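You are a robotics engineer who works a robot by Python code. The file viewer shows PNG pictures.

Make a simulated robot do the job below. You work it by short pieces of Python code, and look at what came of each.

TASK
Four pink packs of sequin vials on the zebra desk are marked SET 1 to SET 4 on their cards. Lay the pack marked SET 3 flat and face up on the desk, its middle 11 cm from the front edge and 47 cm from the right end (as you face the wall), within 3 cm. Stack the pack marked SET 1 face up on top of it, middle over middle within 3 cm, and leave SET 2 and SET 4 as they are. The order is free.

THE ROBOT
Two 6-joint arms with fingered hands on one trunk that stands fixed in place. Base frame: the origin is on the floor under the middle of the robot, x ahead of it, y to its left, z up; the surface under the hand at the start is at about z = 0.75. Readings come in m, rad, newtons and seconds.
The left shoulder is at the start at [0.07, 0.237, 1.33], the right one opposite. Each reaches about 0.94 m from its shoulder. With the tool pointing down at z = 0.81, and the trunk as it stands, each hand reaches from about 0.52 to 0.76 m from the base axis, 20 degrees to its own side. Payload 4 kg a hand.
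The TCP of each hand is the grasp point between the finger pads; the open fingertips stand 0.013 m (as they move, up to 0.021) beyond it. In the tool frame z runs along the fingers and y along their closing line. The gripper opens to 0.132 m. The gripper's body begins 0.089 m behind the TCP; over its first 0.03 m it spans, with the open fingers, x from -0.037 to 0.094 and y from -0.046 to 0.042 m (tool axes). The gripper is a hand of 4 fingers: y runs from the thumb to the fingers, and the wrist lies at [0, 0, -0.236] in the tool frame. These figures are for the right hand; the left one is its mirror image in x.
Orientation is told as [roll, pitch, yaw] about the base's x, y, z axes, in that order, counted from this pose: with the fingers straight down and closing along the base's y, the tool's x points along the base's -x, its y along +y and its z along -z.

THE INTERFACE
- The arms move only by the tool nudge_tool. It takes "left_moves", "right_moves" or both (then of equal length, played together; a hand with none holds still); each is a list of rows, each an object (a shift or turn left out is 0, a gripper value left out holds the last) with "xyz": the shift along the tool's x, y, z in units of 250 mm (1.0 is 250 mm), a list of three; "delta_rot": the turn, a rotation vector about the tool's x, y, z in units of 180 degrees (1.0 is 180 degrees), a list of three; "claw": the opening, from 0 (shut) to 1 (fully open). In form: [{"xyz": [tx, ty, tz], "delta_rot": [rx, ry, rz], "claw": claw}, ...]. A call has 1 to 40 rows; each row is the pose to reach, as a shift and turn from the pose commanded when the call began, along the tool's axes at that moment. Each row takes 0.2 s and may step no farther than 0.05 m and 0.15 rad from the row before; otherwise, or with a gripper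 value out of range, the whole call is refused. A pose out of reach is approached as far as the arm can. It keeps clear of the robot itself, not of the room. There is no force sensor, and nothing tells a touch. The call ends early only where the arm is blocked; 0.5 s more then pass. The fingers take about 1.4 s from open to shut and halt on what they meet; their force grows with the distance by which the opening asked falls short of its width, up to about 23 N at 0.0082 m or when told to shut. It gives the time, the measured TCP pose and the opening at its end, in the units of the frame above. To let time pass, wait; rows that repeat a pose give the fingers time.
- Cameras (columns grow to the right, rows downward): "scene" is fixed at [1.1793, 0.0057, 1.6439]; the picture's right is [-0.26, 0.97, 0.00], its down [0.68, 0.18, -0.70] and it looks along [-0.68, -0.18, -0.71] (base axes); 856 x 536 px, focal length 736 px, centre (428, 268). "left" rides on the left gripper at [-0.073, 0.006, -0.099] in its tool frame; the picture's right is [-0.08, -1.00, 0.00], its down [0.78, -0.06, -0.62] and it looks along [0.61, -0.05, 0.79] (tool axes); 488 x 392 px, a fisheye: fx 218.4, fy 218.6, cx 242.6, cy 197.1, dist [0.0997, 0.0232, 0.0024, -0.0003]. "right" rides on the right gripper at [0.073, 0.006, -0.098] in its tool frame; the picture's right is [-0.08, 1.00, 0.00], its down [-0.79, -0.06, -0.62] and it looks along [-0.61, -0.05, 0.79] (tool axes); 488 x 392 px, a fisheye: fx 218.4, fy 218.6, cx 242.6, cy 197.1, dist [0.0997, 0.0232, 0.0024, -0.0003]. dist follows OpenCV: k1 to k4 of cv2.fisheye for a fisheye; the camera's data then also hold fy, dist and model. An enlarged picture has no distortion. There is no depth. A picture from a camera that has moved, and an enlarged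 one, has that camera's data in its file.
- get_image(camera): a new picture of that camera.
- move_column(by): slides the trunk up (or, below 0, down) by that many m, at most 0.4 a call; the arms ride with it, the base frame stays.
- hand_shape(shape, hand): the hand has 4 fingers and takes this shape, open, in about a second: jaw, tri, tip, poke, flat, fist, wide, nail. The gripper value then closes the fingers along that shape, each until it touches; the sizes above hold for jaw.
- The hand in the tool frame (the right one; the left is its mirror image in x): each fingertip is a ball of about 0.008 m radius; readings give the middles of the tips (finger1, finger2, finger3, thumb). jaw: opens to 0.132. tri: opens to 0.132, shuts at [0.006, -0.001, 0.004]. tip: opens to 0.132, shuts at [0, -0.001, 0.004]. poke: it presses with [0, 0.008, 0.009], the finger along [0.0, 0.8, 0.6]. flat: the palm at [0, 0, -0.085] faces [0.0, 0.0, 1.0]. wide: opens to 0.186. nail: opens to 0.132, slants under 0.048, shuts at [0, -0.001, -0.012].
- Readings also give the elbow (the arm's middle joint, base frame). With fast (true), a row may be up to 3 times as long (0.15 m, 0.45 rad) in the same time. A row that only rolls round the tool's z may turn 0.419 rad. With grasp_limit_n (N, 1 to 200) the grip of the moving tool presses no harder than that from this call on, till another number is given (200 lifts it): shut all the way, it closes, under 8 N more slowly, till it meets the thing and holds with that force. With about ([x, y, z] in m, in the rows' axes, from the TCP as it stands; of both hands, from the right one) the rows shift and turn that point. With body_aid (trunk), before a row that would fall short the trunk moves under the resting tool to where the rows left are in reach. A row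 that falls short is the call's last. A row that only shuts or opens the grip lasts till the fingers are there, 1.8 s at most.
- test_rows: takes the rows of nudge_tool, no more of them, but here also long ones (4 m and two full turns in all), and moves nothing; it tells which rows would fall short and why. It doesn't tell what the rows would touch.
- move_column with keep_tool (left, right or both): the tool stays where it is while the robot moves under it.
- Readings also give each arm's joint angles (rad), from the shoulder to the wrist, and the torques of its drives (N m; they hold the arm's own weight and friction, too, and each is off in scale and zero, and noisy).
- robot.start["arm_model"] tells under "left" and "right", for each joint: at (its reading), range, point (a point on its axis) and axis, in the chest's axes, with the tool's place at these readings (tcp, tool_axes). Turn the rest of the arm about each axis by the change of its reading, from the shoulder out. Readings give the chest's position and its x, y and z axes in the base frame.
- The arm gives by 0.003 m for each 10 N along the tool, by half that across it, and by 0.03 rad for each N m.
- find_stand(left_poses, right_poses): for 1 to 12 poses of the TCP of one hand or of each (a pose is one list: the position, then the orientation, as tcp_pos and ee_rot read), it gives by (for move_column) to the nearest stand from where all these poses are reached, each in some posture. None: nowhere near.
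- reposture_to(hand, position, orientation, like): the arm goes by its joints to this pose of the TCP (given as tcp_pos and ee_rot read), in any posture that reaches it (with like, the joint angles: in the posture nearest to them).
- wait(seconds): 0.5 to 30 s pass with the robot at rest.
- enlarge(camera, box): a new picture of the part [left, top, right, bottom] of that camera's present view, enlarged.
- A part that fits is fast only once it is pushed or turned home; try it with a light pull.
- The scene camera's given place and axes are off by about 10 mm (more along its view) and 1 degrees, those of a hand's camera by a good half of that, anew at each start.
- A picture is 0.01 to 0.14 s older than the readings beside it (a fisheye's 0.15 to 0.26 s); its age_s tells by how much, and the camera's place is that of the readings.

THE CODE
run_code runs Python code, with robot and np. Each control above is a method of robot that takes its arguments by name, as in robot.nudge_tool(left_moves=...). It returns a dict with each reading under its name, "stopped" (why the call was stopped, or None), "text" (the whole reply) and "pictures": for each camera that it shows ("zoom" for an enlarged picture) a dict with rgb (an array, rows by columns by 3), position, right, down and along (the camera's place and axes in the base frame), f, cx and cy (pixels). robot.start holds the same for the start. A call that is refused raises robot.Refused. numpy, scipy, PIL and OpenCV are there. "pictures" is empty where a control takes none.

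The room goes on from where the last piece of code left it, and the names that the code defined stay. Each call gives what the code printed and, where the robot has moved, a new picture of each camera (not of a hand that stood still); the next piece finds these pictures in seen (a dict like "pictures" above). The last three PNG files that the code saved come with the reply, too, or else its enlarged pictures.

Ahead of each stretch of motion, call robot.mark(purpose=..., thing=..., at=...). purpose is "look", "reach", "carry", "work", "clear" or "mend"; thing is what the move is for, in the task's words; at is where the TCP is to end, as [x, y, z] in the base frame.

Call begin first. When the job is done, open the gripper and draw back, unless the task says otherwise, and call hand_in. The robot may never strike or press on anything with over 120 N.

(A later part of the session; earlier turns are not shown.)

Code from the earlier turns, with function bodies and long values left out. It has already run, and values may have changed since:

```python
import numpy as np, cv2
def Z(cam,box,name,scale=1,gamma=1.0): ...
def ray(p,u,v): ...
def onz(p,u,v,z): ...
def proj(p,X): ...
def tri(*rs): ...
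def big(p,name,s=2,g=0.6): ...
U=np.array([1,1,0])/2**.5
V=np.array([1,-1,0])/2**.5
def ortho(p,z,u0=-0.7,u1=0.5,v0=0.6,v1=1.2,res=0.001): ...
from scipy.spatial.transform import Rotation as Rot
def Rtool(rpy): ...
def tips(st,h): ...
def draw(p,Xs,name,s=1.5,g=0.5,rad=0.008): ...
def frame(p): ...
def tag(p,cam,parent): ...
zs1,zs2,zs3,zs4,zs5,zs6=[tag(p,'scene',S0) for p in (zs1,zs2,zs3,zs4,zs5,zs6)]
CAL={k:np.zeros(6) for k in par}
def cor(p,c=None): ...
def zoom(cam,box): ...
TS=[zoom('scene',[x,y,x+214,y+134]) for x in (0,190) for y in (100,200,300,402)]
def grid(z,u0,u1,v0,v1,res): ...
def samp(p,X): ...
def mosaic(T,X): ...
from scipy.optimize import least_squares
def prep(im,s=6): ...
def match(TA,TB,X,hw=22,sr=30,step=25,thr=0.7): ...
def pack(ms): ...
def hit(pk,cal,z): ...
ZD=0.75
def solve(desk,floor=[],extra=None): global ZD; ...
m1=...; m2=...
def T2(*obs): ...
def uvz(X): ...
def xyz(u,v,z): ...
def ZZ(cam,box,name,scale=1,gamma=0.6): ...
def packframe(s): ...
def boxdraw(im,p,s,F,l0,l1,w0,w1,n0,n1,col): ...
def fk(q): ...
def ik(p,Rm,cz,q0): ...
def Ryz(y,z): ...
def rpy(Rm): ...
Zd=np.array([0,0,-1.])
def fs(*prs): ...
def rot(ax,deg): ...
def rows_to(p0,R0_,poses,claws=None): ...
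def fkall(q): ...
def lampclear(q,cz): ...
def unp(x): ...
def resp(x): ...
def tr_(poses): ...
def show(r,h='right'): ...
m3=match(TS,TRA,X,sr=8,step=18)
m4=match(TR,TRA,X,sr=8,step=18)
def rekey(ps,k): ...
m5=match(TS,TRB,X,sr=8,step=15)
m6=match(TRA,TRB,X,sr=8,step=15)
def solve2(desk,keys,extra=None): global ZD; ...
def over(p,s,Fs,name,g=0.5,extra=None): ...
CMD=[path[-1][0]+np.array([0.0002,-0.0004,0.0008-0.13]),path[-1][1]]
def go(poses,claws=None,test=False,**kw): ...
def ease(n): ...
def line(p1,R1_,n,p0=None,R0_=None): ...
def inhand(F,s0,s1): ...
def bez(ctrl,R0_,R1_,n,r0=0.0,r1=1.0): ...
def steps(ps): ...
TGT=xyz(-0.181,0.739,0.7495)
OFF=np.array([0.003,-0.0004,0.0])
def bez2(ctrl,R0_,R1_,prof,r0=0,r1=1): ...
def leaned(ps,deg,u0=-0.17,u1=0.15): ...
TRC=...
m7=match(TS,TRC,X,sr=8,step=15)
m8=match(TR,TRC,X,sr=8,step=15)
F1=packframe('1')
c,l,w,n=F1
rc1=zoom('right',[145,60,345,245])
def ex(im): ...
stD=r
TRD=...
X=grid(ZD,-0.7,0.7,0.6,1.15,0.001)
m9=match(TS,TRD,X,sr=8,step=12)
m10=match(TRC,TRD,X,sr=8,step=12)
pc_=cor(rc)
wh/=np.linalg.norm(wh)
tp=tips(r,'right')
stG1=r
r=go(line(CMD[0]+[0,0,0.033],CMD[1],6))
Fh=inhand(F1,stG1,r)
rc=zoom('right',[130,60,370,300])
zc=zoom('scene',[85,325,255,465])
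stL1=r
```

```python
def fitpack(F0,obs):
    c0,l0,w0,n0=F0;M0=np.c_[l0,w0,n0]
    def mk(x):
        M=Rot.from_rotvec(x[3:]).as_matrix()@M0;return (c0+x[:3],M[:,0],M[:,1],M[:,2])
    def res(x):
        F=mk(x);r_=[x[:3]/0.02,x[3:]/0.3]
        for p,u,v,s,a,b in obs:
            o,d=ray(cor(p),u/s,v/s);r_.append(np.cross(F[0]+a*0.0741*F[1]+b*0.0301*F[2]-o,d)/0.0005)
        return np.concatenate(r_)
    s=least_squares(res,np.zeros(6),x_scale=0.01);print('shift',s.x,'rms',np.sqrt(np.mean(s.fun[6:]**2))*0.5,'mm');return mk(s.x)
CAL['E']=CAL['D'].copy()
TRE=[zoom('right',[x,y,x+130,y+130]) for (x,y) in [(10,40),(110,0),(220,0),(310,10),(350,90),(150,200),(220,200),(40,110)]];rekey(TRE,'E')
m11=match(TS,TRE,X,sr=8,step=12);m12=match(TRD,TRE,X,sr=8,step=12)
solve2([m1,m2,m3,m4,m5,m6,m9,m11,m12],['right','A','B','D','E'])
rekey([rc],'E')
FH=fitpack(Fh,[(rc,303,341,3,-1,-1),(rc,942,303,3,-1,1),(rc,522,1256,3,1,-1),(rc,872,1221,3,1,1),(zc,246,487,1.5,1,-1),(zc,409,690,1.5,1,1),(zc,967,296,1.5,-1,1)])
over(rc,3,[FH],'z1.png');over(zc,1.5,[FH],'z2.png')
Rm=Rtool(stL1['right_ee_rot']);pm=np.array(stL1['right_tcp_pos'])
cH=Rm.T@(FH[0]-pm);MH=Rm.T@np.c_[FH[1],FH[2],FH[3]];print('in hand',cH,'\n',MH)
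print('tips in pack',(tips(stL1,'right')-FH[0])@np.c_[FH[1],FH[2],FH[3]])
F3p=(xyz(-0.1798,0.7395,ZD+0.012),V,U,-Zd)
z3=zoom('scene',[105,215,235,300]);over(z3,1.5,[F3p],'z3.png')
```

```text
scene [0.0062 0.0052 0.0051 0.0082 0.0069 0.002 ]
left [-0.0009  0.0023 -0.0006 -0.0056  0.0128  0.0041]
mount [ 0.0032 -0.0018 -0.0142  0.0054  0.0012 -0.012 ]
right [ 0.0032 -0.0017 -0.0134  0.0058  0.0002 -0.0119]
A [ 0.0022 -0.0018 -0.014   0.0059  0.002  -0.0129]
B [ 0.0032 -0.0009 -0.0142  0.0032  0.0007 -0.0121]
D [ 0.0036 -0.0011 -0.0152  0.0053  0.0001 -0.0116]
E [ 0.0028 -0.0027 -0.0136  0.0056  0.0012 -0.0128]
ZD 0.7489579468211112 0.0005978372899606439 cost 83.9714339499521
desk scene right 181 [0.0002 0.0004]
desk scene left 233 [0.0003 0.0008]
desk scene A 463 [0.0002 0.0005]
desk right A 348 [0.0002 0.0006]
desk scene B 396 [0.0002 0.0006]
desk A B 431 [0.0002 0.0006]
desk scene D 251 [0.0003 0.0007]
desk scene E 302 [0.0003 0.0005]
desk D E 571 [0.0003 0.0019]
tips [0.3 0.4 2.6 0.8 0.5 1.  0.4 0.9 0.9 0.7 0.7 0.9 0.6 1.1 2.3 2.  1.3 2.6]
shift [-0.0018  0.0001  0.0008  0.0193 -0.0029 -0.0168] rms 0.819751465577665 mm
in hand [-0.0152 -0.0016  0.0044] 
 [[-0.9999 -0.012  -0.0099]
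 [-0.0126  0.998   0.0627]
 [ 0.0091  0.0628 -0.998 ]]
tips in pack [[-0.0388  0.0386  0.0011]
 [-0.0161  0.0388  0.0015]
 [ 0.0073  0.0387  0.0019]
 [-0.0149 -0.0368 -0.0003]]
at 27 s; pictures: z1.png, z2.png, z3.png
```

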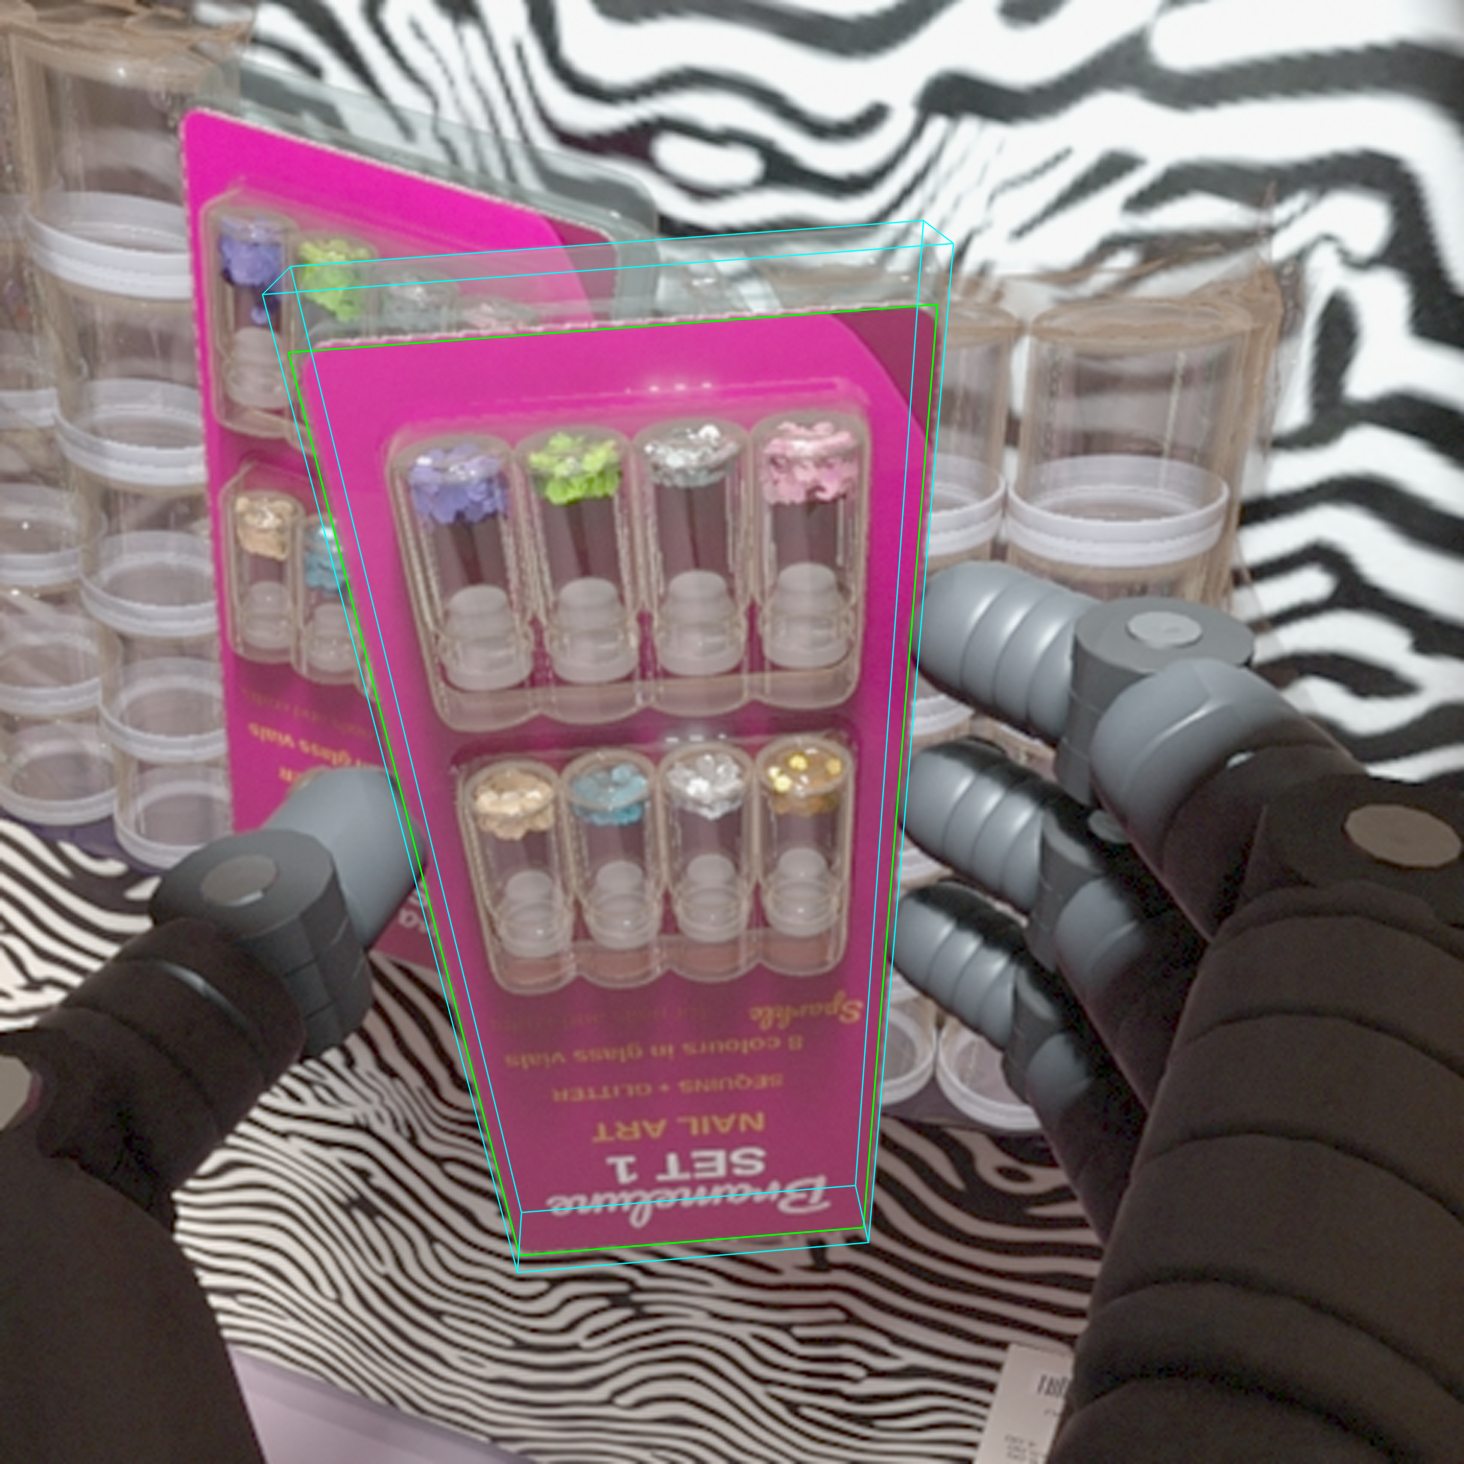

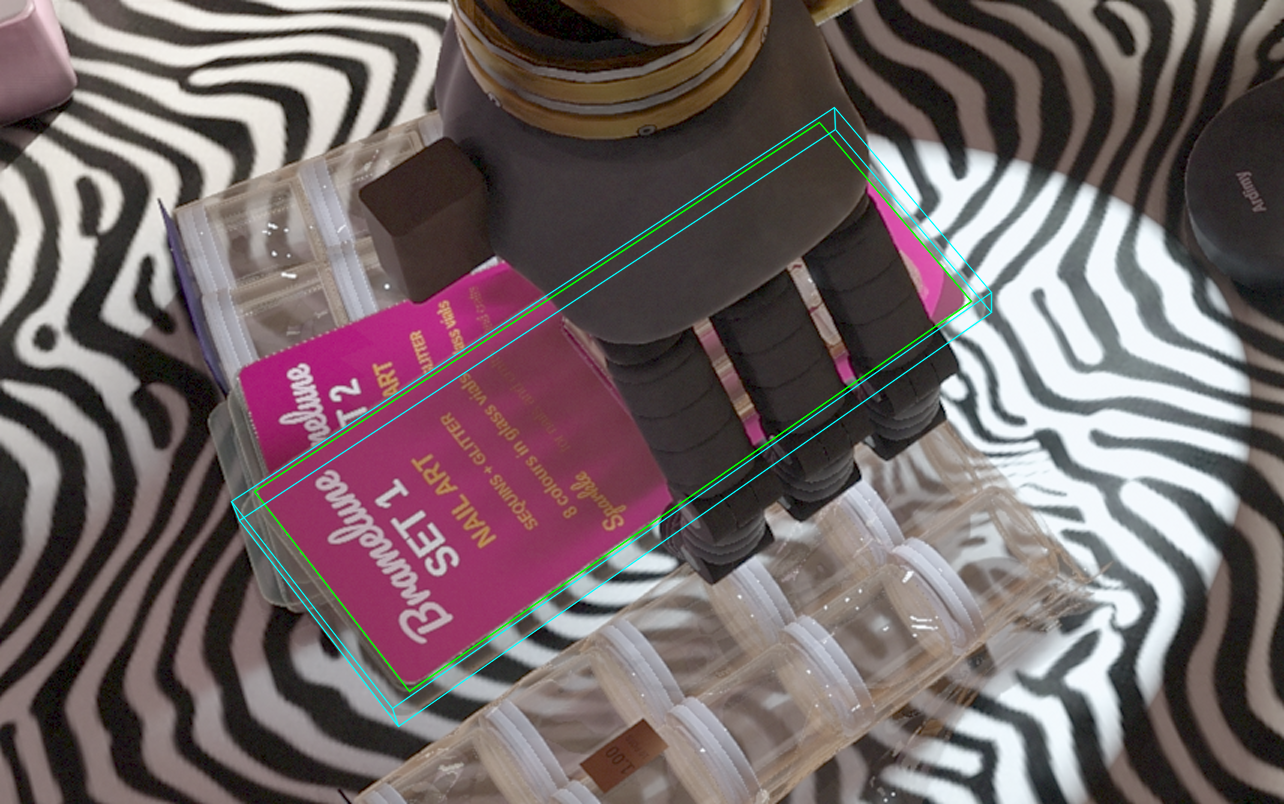

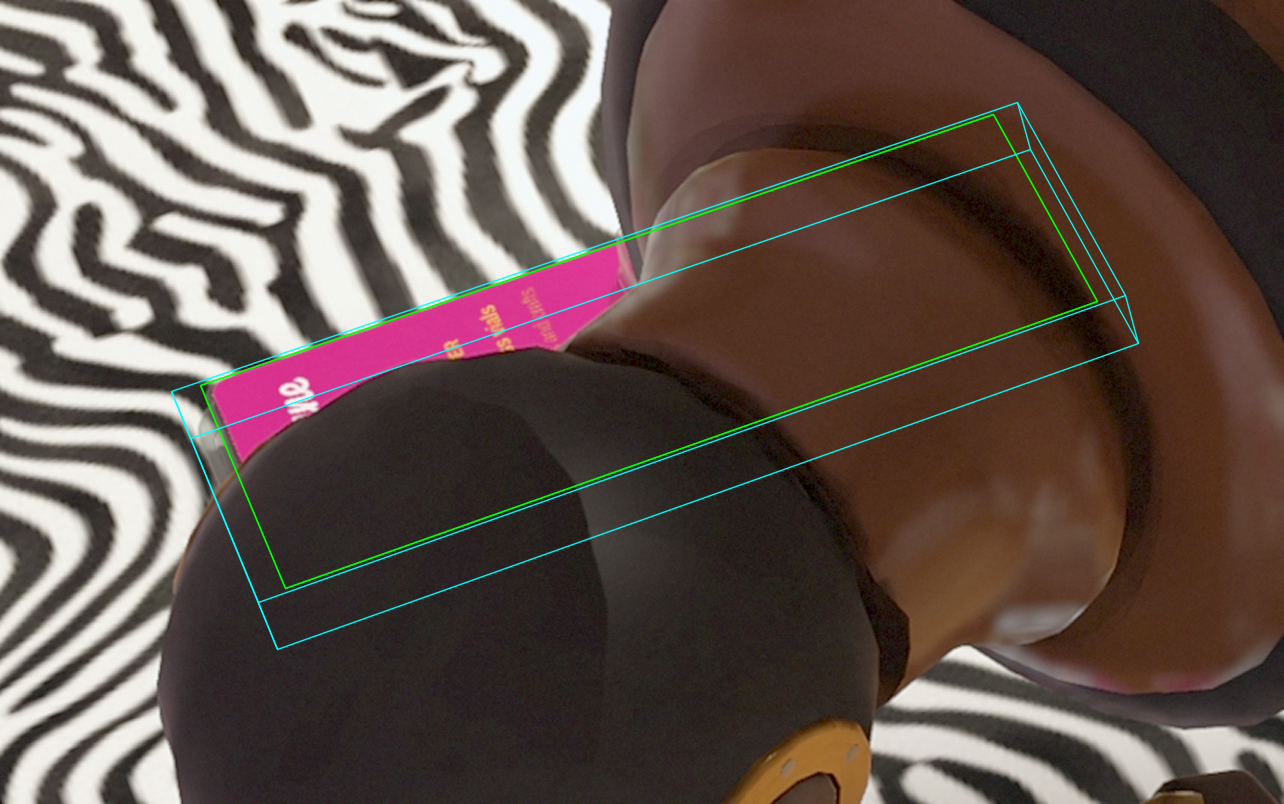

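```python
MT=np.c_[V,U,-Zd];RT1=MT@MH.T
cT=xyz(-0.180,0.731,0.7850)
OFF2=np.array([0.0035,0.0,0.0008])
PT1=cT-RT1@cH-OFF2;print(PT1,uvz(PT1),rpy(RT1))
a=CMD[0]
v_=np.r_[0.15,0.45,0.75,np.ones(13),0.9,0.7,0.5,0.35,0.22,0.08];prof=np.cumsum(v_)/v_.sum()
ps=leaned(bez2([a,a+[0,0,0.02]-0.08*U,xyz(-0.03,0.79,0.845),PT1+[0,0,0.06]+0.015*U,PT1+[0,0,0.03],PT1],CMD[1],RT1,prof,0,18),4)
steps(ps);q=np.array(r['right_joint angles'])
for p,Rm in ps:
    q,e,el=ik(p+OFF,Rm,1.2,q)
    low=min((p+Rm@(cH+MH@np.array([a_*.079,b_*.031,-.012])))[2] for a_ in(-1,1) for b_ in(-1,1))
    print(np.round(uvz(p),3),np.round(q,2),round(e,4),'lamp',round(lampclear(q,1.2),3),'low',round(low,3))
print(go(ps,test=True))
```

```text
[ 0.3762 -0.6325  0.7886] [-0.1813  0.7133  0.7886] [ 0.0627 -0.0099 -0.7734]
max step 0.022674738442172538 0.032514885689500464
[0.163 0.814 0.836] [ 1.06  0.27  0.    0.61 -0.1  -1.74 -1.31] 0.0 lamp 0.07 low 0.812
[0.153 0.814 0.838] [ 1.02  0.29  0.    0.69 -0.07 -1.78 -1.31] 0.0 lamp 0.066 low 0.814
[0.136 0.813 0.841] [ 0.96  0.33  0.    0.79 -0.02 -1.83 -1.31] 0.0 lamp 0.062 low 0.817
[0.113 0.81  0.844] [ 0.89  0.38  0.    0.92  0.05 -1.87 -1.3 ] 0.0 lamp 0.061 low 0.82
[0.091 0.807 0.845] [ 0.82  0.43  0.    1.04  0.13 -1.91 -1.28] 0.0 lamp 0.068 low 0.821
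[0.069 0.802 0.846] [ 0.74  0.49  0.    1.14  0.22 -1.93 -1.25] 0.0 lamp 0.081 low 0.822
[0.047 0.797 0.847] [ 0.67  0.55  0.    1.24  0.32 -1.94 -1.2 ] 0.0 lamp 0.087 low 0.822
[0.025 0.791 0.847] [ 0.6   0.62  0.    1.32  0.42 -1.93 -1.15] 0.0 lamp 0.097 low 0.822
[0.003 0.785 0.846] [ 0.52  0.7   0.    1.39  0.53 -1.91 -1.09] 0.0 lamp 0.109 low 0.821
[-0.018  0.777  0.846] [ 0.44  0.78  0.    1.45  0.64 -1.88 -1.04] 0.0 lamp 0.117 low 0.821
[-0.04   0.77   0.845] [ 0.36  0.87  0.    1.49  0.76 -1.84 -0.98] 0.0 lamp 0.122 low 0.821
[-0.061  0.762  0.843] [ 0.28  0.96  0.    1.53  0.88 -1.78 -0.93] 0.0 lamp 0.13 low 0.82
[-0.082  0.754  0.841] [ 0.18  1.06  0.    1.56  1.01 -1.71 -0.88] 0.0 lamp 0.138 low 0.819
[-0.103  0.746  0.838] [ 0.05  1.19  0.    1.58  1.16 -1.59 -0.84] 0.0 lamp 0.147 low 0.818
[-0.123  0.737  0.834] [-0.14  1.36  0.    1.6   1.35 -1.41 -0.8 ] 0.0 lamp 0.158 low 0.816
[-0.144  0.728  0.829] [-0.37  1.57  0.    1.59  1.58 -1.18 -0.81] 0.0062 lamp 0.172 low 0.811
[-0.161  0.721  0.822] [-0.41  1.57  0.    1.55  1.62 -1.18 -0.85] 0.0155 lamp 0.187 low 0.805
[-0.173  0.716  0.812] [-0.44  1.57  0.    1.52  1.65 -1.16 -0.88] 0.0207 lamp 0.199 low 0.796
[-0.179  0.714  0.803] [-0.47  1.57  0.    1.51  1.66 -1.13 -0.89] 0.0211 lamp 0.207 low 0.787
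[-0.181  0.713  0.795] [-0.49  1.57  0.    1.51  1.66 -1.1  -0.89] 0.0197 lamp 0.212 low 0.779
[-0.181  0.713  0.79 ] [-0.51  1.57  0.    1.51  1.66 -1.08 -0.9 ] 0.0182 lamp 0.215 low 0.774
[-0.181  0.713  0.789] [-0.51  1.57  0.    1.51  1.66 -1.07 -0.9 ] 0.0176 lamp 0.216 low 0.772
right hand would fall short: row 16, 17, 18, 19, 20, 21, 22 (row 16: the arm can't take that pose from this posture; short by 0.015 m and 0.017 rad; the last pose is in reach with the trunk moved by 0.05 m; with body_aid the robot looks for a place from which the rows are in reach)
right fingertips at the last pose, as now bent (base frame): [[0.388, -0.59, 0.786], [0.404, -0.606, 0.786], [0.421, -0.622, 0.786], [0.351, -0.661, 0.783]]
at 27 s; pictures: scene
```

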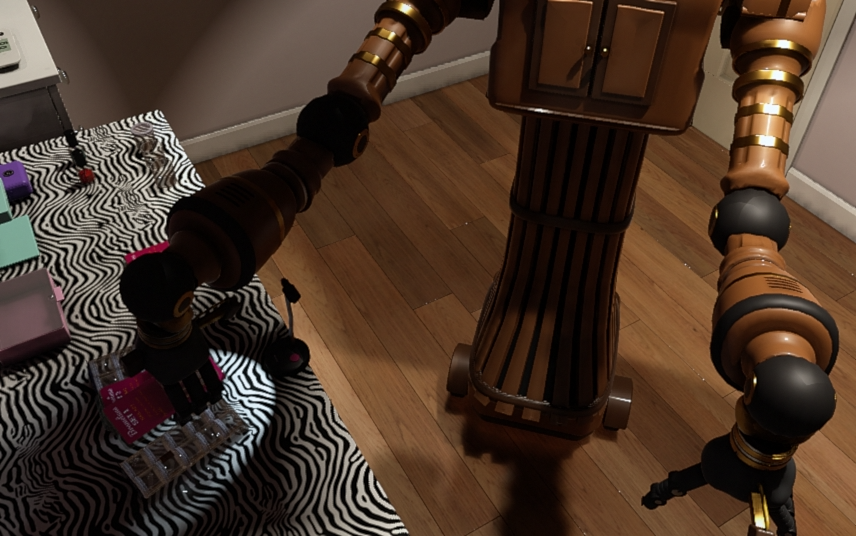

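```python
a=CMD[0]+[0,0,0.08]
ps=leaned(bez2([a,a-0.10*U+[0,0,-0.01],xyz(-0.06,0.77,0.87),PT1+[0,0,0.06]+0.015*U,PT1+[0,0,0.03],PT1],CMD[1],RT1,prof,0,18),3)
q=np.array(r['right_joint angles']);ok=True
for p,Rm in ps:
    q,e,el=ik(p+OFF,Rm,1.28,q);ok&=(e<1e-3 and q[1]<1.45 and q[5]>-1.98)
    print(np.round(uvz(p),3),np.round(q,2),round(e,4),'lamp',round(lampclear(q,1.28),3))
print(ok)
if ok:
    r=robot.move_column(by=0.08);show(r);CMD[0]=a
    steps(ps);t=go(ps,test=True);print(t)
    if t.startswith('every') and r['right_finger_gap']>0.055:
        r=go(ps);stP1=r
        Fh=inhand(FH,stL1,r);print(uvz(Fh[0]),Fh[3])
        rc=zoom('right',[130,60,370,300]);rekey([rc],'mount');over(rc,3,[Fh],'z1.png')
        zc=zoom('scene',[95,200,245,300]);over(zc,1.5,[Fh],'z2.png')
```

```text
[0.162 0.814 0.915] [ 1.06  0.27  0.    0.61 -0.1  -1.74 -1.31] 0.0 lamp 0.12
[0.152 0.814 0.914] [ 1.02  0.29  0.    0.68 -0.07 -1.77 -1.31] 0.0 lamp 0.119
[0.135 0.812 0.912] [ 0.95  0.33  0.    0.78 -0.02 -1.81 -1.31] 0.0 lamp 0.117
[0.112 0.81  0.908] [ 0.87  0.37  0.    0.9   0.05 -1.84 -1.3 ] 0.0 lamp 0.112
[0.089 0.806 0.904] [ 0.8   0.43  0.    1.01  0.13 -1.87 -1.28] 0.0 lamp 0.107
[0.066 0.801 0.899] [ 0.72  0.48  0.    1.11  0.22 -1.88 -1.25] 0.0 lamp 0.105
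[0.044 0.795 0.895] [ 0.64  0.54  0.    1.2   0.31 -1.88 -1.21] 0.0 lamp 0.108
[0.022 0.789 0.89 ] [ 0.56  0.61  0.    1.27  0.41 -1.86 -1.16] 0.0 lamp 0.111
[0.    0.782 0.885] [ 0.48  0.67  0.    1.34  0.51 -1.84 -1.11] 0.0 lamp 0.11
[-0.022  0.775  0.879] [ 0.4   0.74  0.    1.39  0.61 -1.8  -1.06] 0.0 lamp 0.113
[-0.043  0.767  0.874] [ 0.32  0.82  0.    1.43  0.71 -1.76 -1.02] 0.0 lamp 0.116
[-0.064  0.76   0.867] [ 0.23  0.89  0.    1.46  0.82 -1.7  -0.98] 0.0 lamp 0.122
[-0.085  0.751  0.861] [ 0.14  0.97  0.    1.48  0.92 -1.63 -0.94] 0.0 lamp 0.131
[-0.106  0.743  0.854] [ 0.04  1.05  0.    1.5   1.03 -1.55 -0.91] 0.0 lamp 0.142
[-0.126  0.735  0.846] [-0.08  1.14  0.    1.51  1.15 -1.44 -0.89] 0.0 lamp 0.155
[-0.146  0.727  0.836] [-0.21  1.23  0.    1.52  1.26 -1.31 -0.88] 0.0 lamp 0.17
[-0.163  0.72   0.825] [-0.33  1.31  0.    1.52  1.36 -1.19 -0.88] 0.0 lamp 0.185
[-0.174  0.716  0.814] [-0.4   1.34  0.    1.5   1.41 -1.11 -0.89] 0.0 lamp 0.196
[-0.179  0.714  0.804] [-0.4   1.31  0.    1.49  1.39 -1.11 -0.91] 0.0 lamp 0.205
[-0.181  0.713  0.796] [-0.37  1.28  0.    1.47  1.36 -1.12 -0.92] 0.0 lamp 0.21
[-0.181  0.713  0.79 ] [-0.36  1.25  0.    1.46  1.34 -1.14 -0.93] 0.0 lamp 0.212
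[-0.181  0.713  0.789] [-0.35  1.24  0.    1.46  1.33 -1.14 -0.93] 0.0 lamp 0.213
True
stopped None clock 29.0
pos [0.6948, -0.4596, 0.9138] uvz [0.1663 0.8163 0.9138] rot [-0.248, -0.002, -0.5] gap 0.0576 wide
tips [[0.0231, 0.0374, 0.0054], [0.0004, 0.0374, 0.0052], [-0.023, 0.037, 0.005], [0.0001, -0.0382, 0.0023]]
q [1.061, 0.264, 0.0, 0.604, -0.113, -1.742, -1.321] chest [0.0009, 0.0002, 1.2792]
tau [25.59, 3.72, -0.15, 8.81, -0.48, -0.31, 0.01]
max step 0.02345020302501609 0.030242402426699313
every row is in reach
right fingertips at the last pose, as now bent (base frame): [[0.387, -0.59, 0.785], [0.404, -0.606, 0.785], [0.42, -0.622, 0.786], [0.351, -0.661, 0.783]]
stopped None clock 33.6
pos [0.3783, -0.6319, 0.789] uvz [-0.1793  0.7143  0.789 ] rot [0.06, -0.014, -0.766] gap 0.0575 wide
tips [[0.0231, 0.0374, 0.0054], [0.0004, 0.0374, 0.0052], [-0.023, 0.037, 0.005], [-0.0001, -0.0383, 0.0032]]
q [-0.367, 1.255, 0.0, 1.464, 1.342, -1.127, -0.932] chest [0.0004, 0.0003, 1.2793]
tau [5.43, 17.41, -0.19, 1.62, -0.28, -0.37, 0.04]
err [0.0021 0.0006 0.0004] [-0.0048 -0.0011  0.0074]
[-0.1804  0.7296  0.7847] [-0.0011  0.0048  1.    ]
at 34 s; pictures: scene, right, left, z1.png, z2.png
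```

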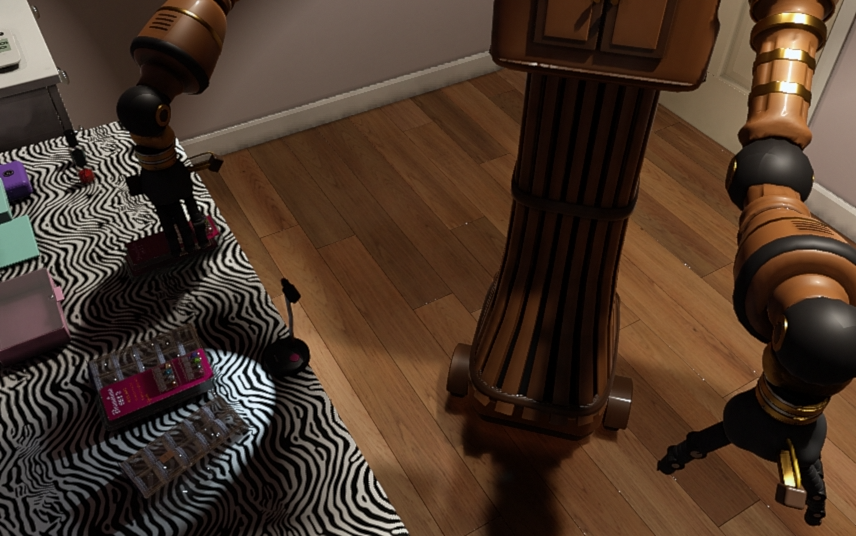

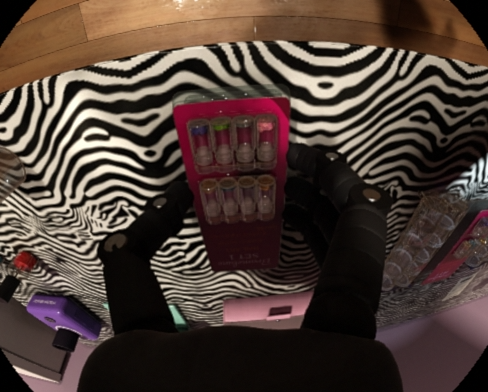

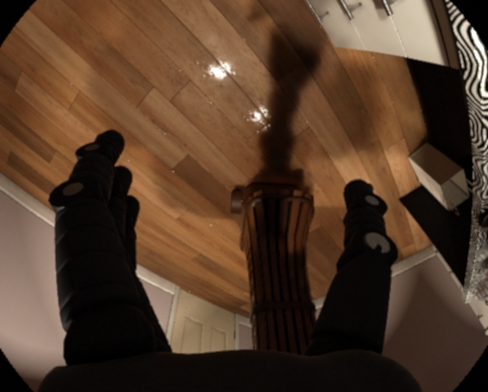

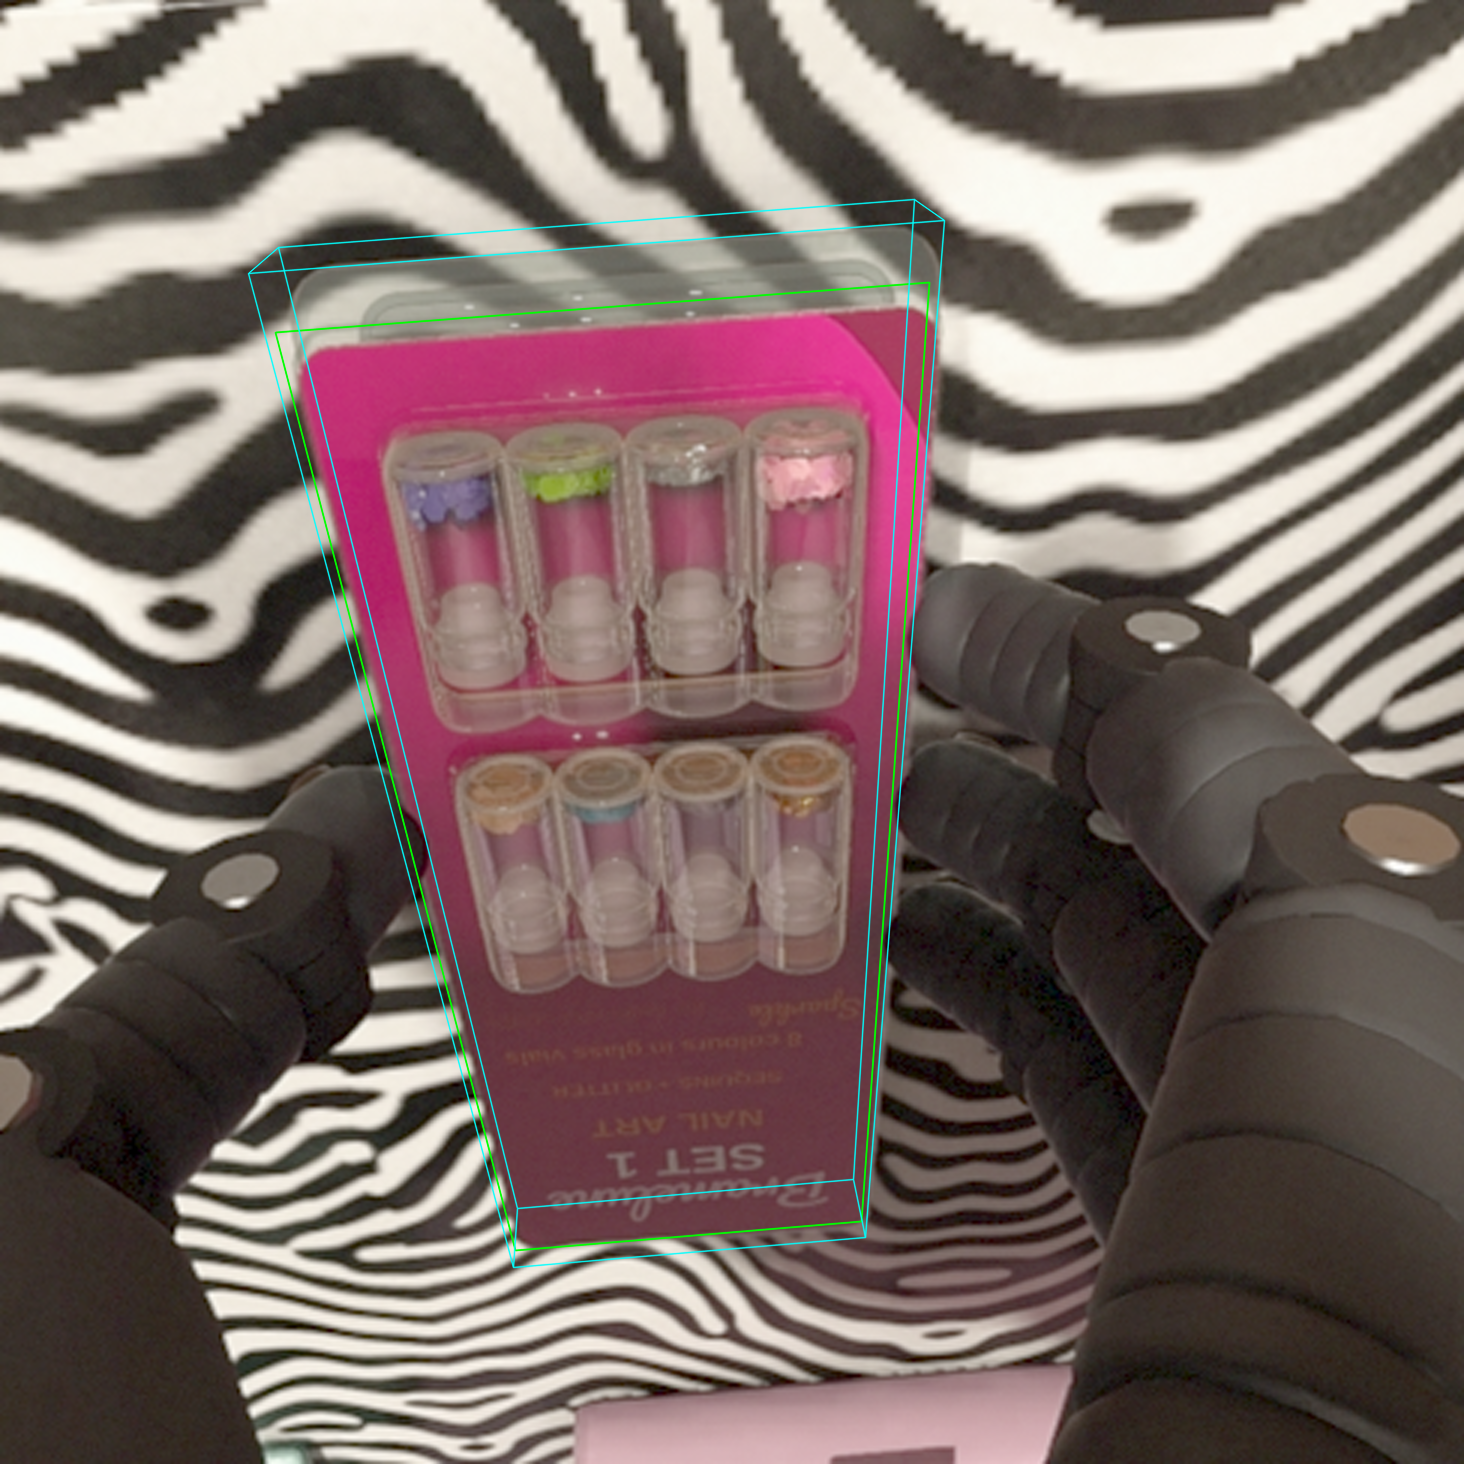

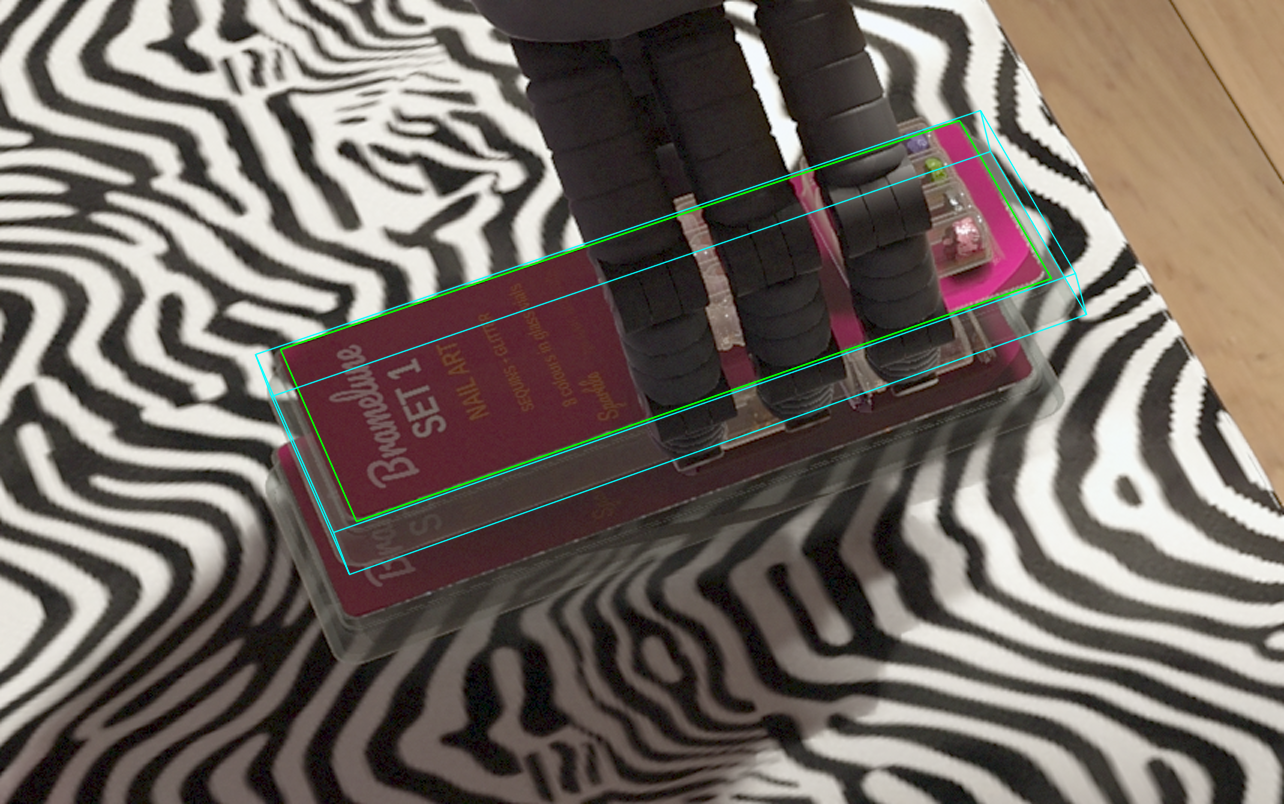

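```python
a=CMD[0];PE=xyz(-0.10,0.66,0.90);RE=Ryz(U,Zd)
ps=bez([a,a+[0,0,0.06],a+[0,0,0.09]+0.04*U,PE],CMD[1],RE,10,0.1,0.6)
steps(ps);q=np.array(r['right_joint angles']);ok=True
for p,Rm in ps:
    q,e,el=ik(p+OFF,Rm,1.28,q);ok&=(e<1e-3 and q[1]<1.5 and q[5]>-1.98)
    print(np.round(uvz(p),3),np.round(q,2),round(e,4),'lamp',round(lampclear(q,1.28),3))
t=go(ps,test=True);print(ok,t)
if ok and t.startswith('every'):
    robot.mark(purpose='clear',thing='pack marked SET 1',at=[float(x) for x in PE])
    r=go([tuple(CMD)],claws=[0.48])
    r=go(ps,claws=list(np.linspace(0.5,0.75,10)))
    zf=ZZ('scene',[95,200,245,300],'z1.png',1.5,0.55)
```

```text
max step 0.023945036825115434 0.01914459837672614
[-0.181  0.713  0.793] [-0.37  1.26  0.    1.47  1.35 -1.13 -0.92] 0.0 lamp 0.211
[-0.18   0.713  0.805] [-0.41  1.33  0.    1.49  1.41 -1.09 -0.9 ] 0.0 lamp 0.205
[-0.176  0.713  0.823] [-0.48  1.43  0.    1.53  1.49 -1.05 -0.86] 0.0 lamp 0.194
[-0.167  0.711  0.843] [-0.57  1.57  0.    1.57  1.59 -0.98 -0.8 ] 0.0015 lamp 0.18
[-0.153  0.705  0.862] [-0.51  1.57  0.    1.62  1.55 -1.06 -0.74] 0.0033 lamp 0.16
[-0.137  0.696  0.877] [-0.47  1.57  0.    1.68  1.52 -1.12 -0.67] 0.0039 lamp 0.139
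[-0.122  0.684  0.887] [-0.44  1.57  0.    1.74  1.5  -1.16 -0.6 ] 0.0051 lamp 0.118
[-0.11   0.672  0.894] [-0.42  1.57  0.    1.79  1.48 -1.18 -0.55] 0.0059 lamp 0.101
[-0.103  0.663  0.899] [-0.41  1.57  0.    1.82  1.47 -1.2  -0.51] 0.0065 lamp 0.09
[-0.1   0.66  0.9 ] [-0.41  1.57  0.    1.84  1.46 -1.2  -0.5 ] 0.0067 lamp 0.086
False right hand would fall short: row 4, 5, 6, 7, 8, 9, 10 (row 4: the arm can't take that pose from this posture; short by 0.01 m and 0.0 rad; the last pose is in reach with the trunk moved by 0.05 m; with body_aid the robot looks for a place from which the rows are in reach)
right fingertips at the last pose, as now bent (base frame): [[0.407, -0.495, 0.895], [0.424, -0.512, 0.895], [0.44, -0.528, 0.895], [0.371, -0.565, 0.897]]
at 34 s; pictures: scene
```

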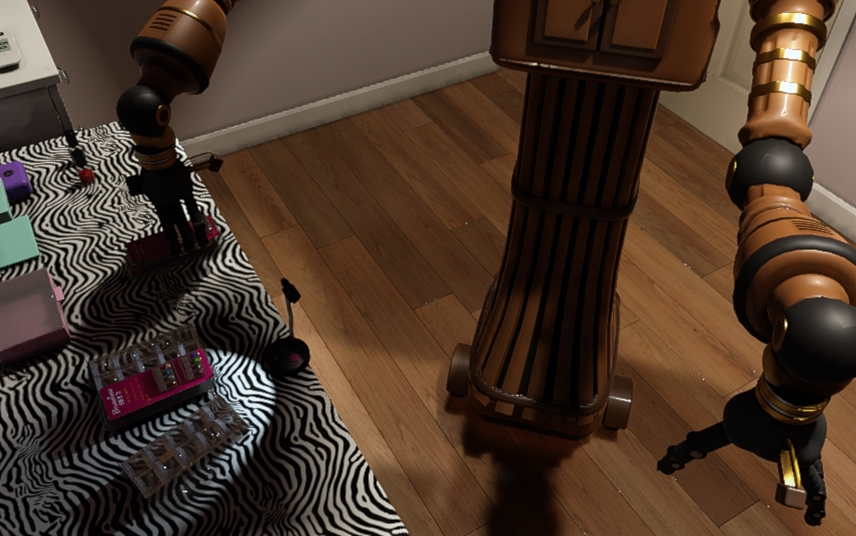

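```python
robot.mark(purpose='clear',thing='pack marked SET 1',at=[float(x) for x in CMD[0]+[0,0,0.14]])
r=go([tuple(CMD)],claws=[0.72])
r=robot.move_column(by=0.14);show(r);CMD[0]=CMD[0]+[0,0,0.14]
zf=ZZ('scene',[95,200,245,300],'z1.png',1.5,0.55)
rf=ZZ('right',[150,40,330,230],'z2.png',3,0.55);rekey([rf],'mount')
zg=ZZ('scene',[70,300,290,510],'z3.png',1.5,0.6)
```

```text
stopped None clock 35.2
pos [0.3776, -0.633, 0.7879] uvz [-0.1806  0.7146  0.7879] rot [0.06, -0.012, -0.766] gap 0.1329 wide
tips [[0.0233, 0.0754, 0.0057], [-0.0003, 0.0754, 0.004], [-0.0229, 0.0745, 0.0041], [0.0, -0.076, 0.0026]]
q [-0.368, 1.253, 0.0, 1.464, 1.342, -1.126, -0.932] chest [0.0005, -0.0002, 1.2792]
tau [6.19, 19.11, -0.05, 2.31, -0.14, -0.07, 0.06]
err [ 0.0014 -0.0005 -0.0007] [-0.0034  0.0004  0.0074]
stopped None clock 37.5
pos [0.3783, -0.6324, 0.9254] uvz [-0.1797  0.7147  0.9254] rot [0.06, -0.012, -0.766] gap 0.1326 wide
tips [[0.0233, 0.0754, 0.0057], [-0.0003, 0.0754, 0.004], [-0.0229, 0.0745, 0.0041], [0.0, -0.076, 0.0026]]
q [-0.367, 1.253, 0.0, 1.464, 1.34, -1.127, -0.932] chest [0.0016, -0.0004, 1.4188]
tau [5.75, 19.08, -0.04, 2.53, -0.03, -0.04, 0.07]
at 37 s; pictures: scene, right, left, z1.png, z2.png, z3.png
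```

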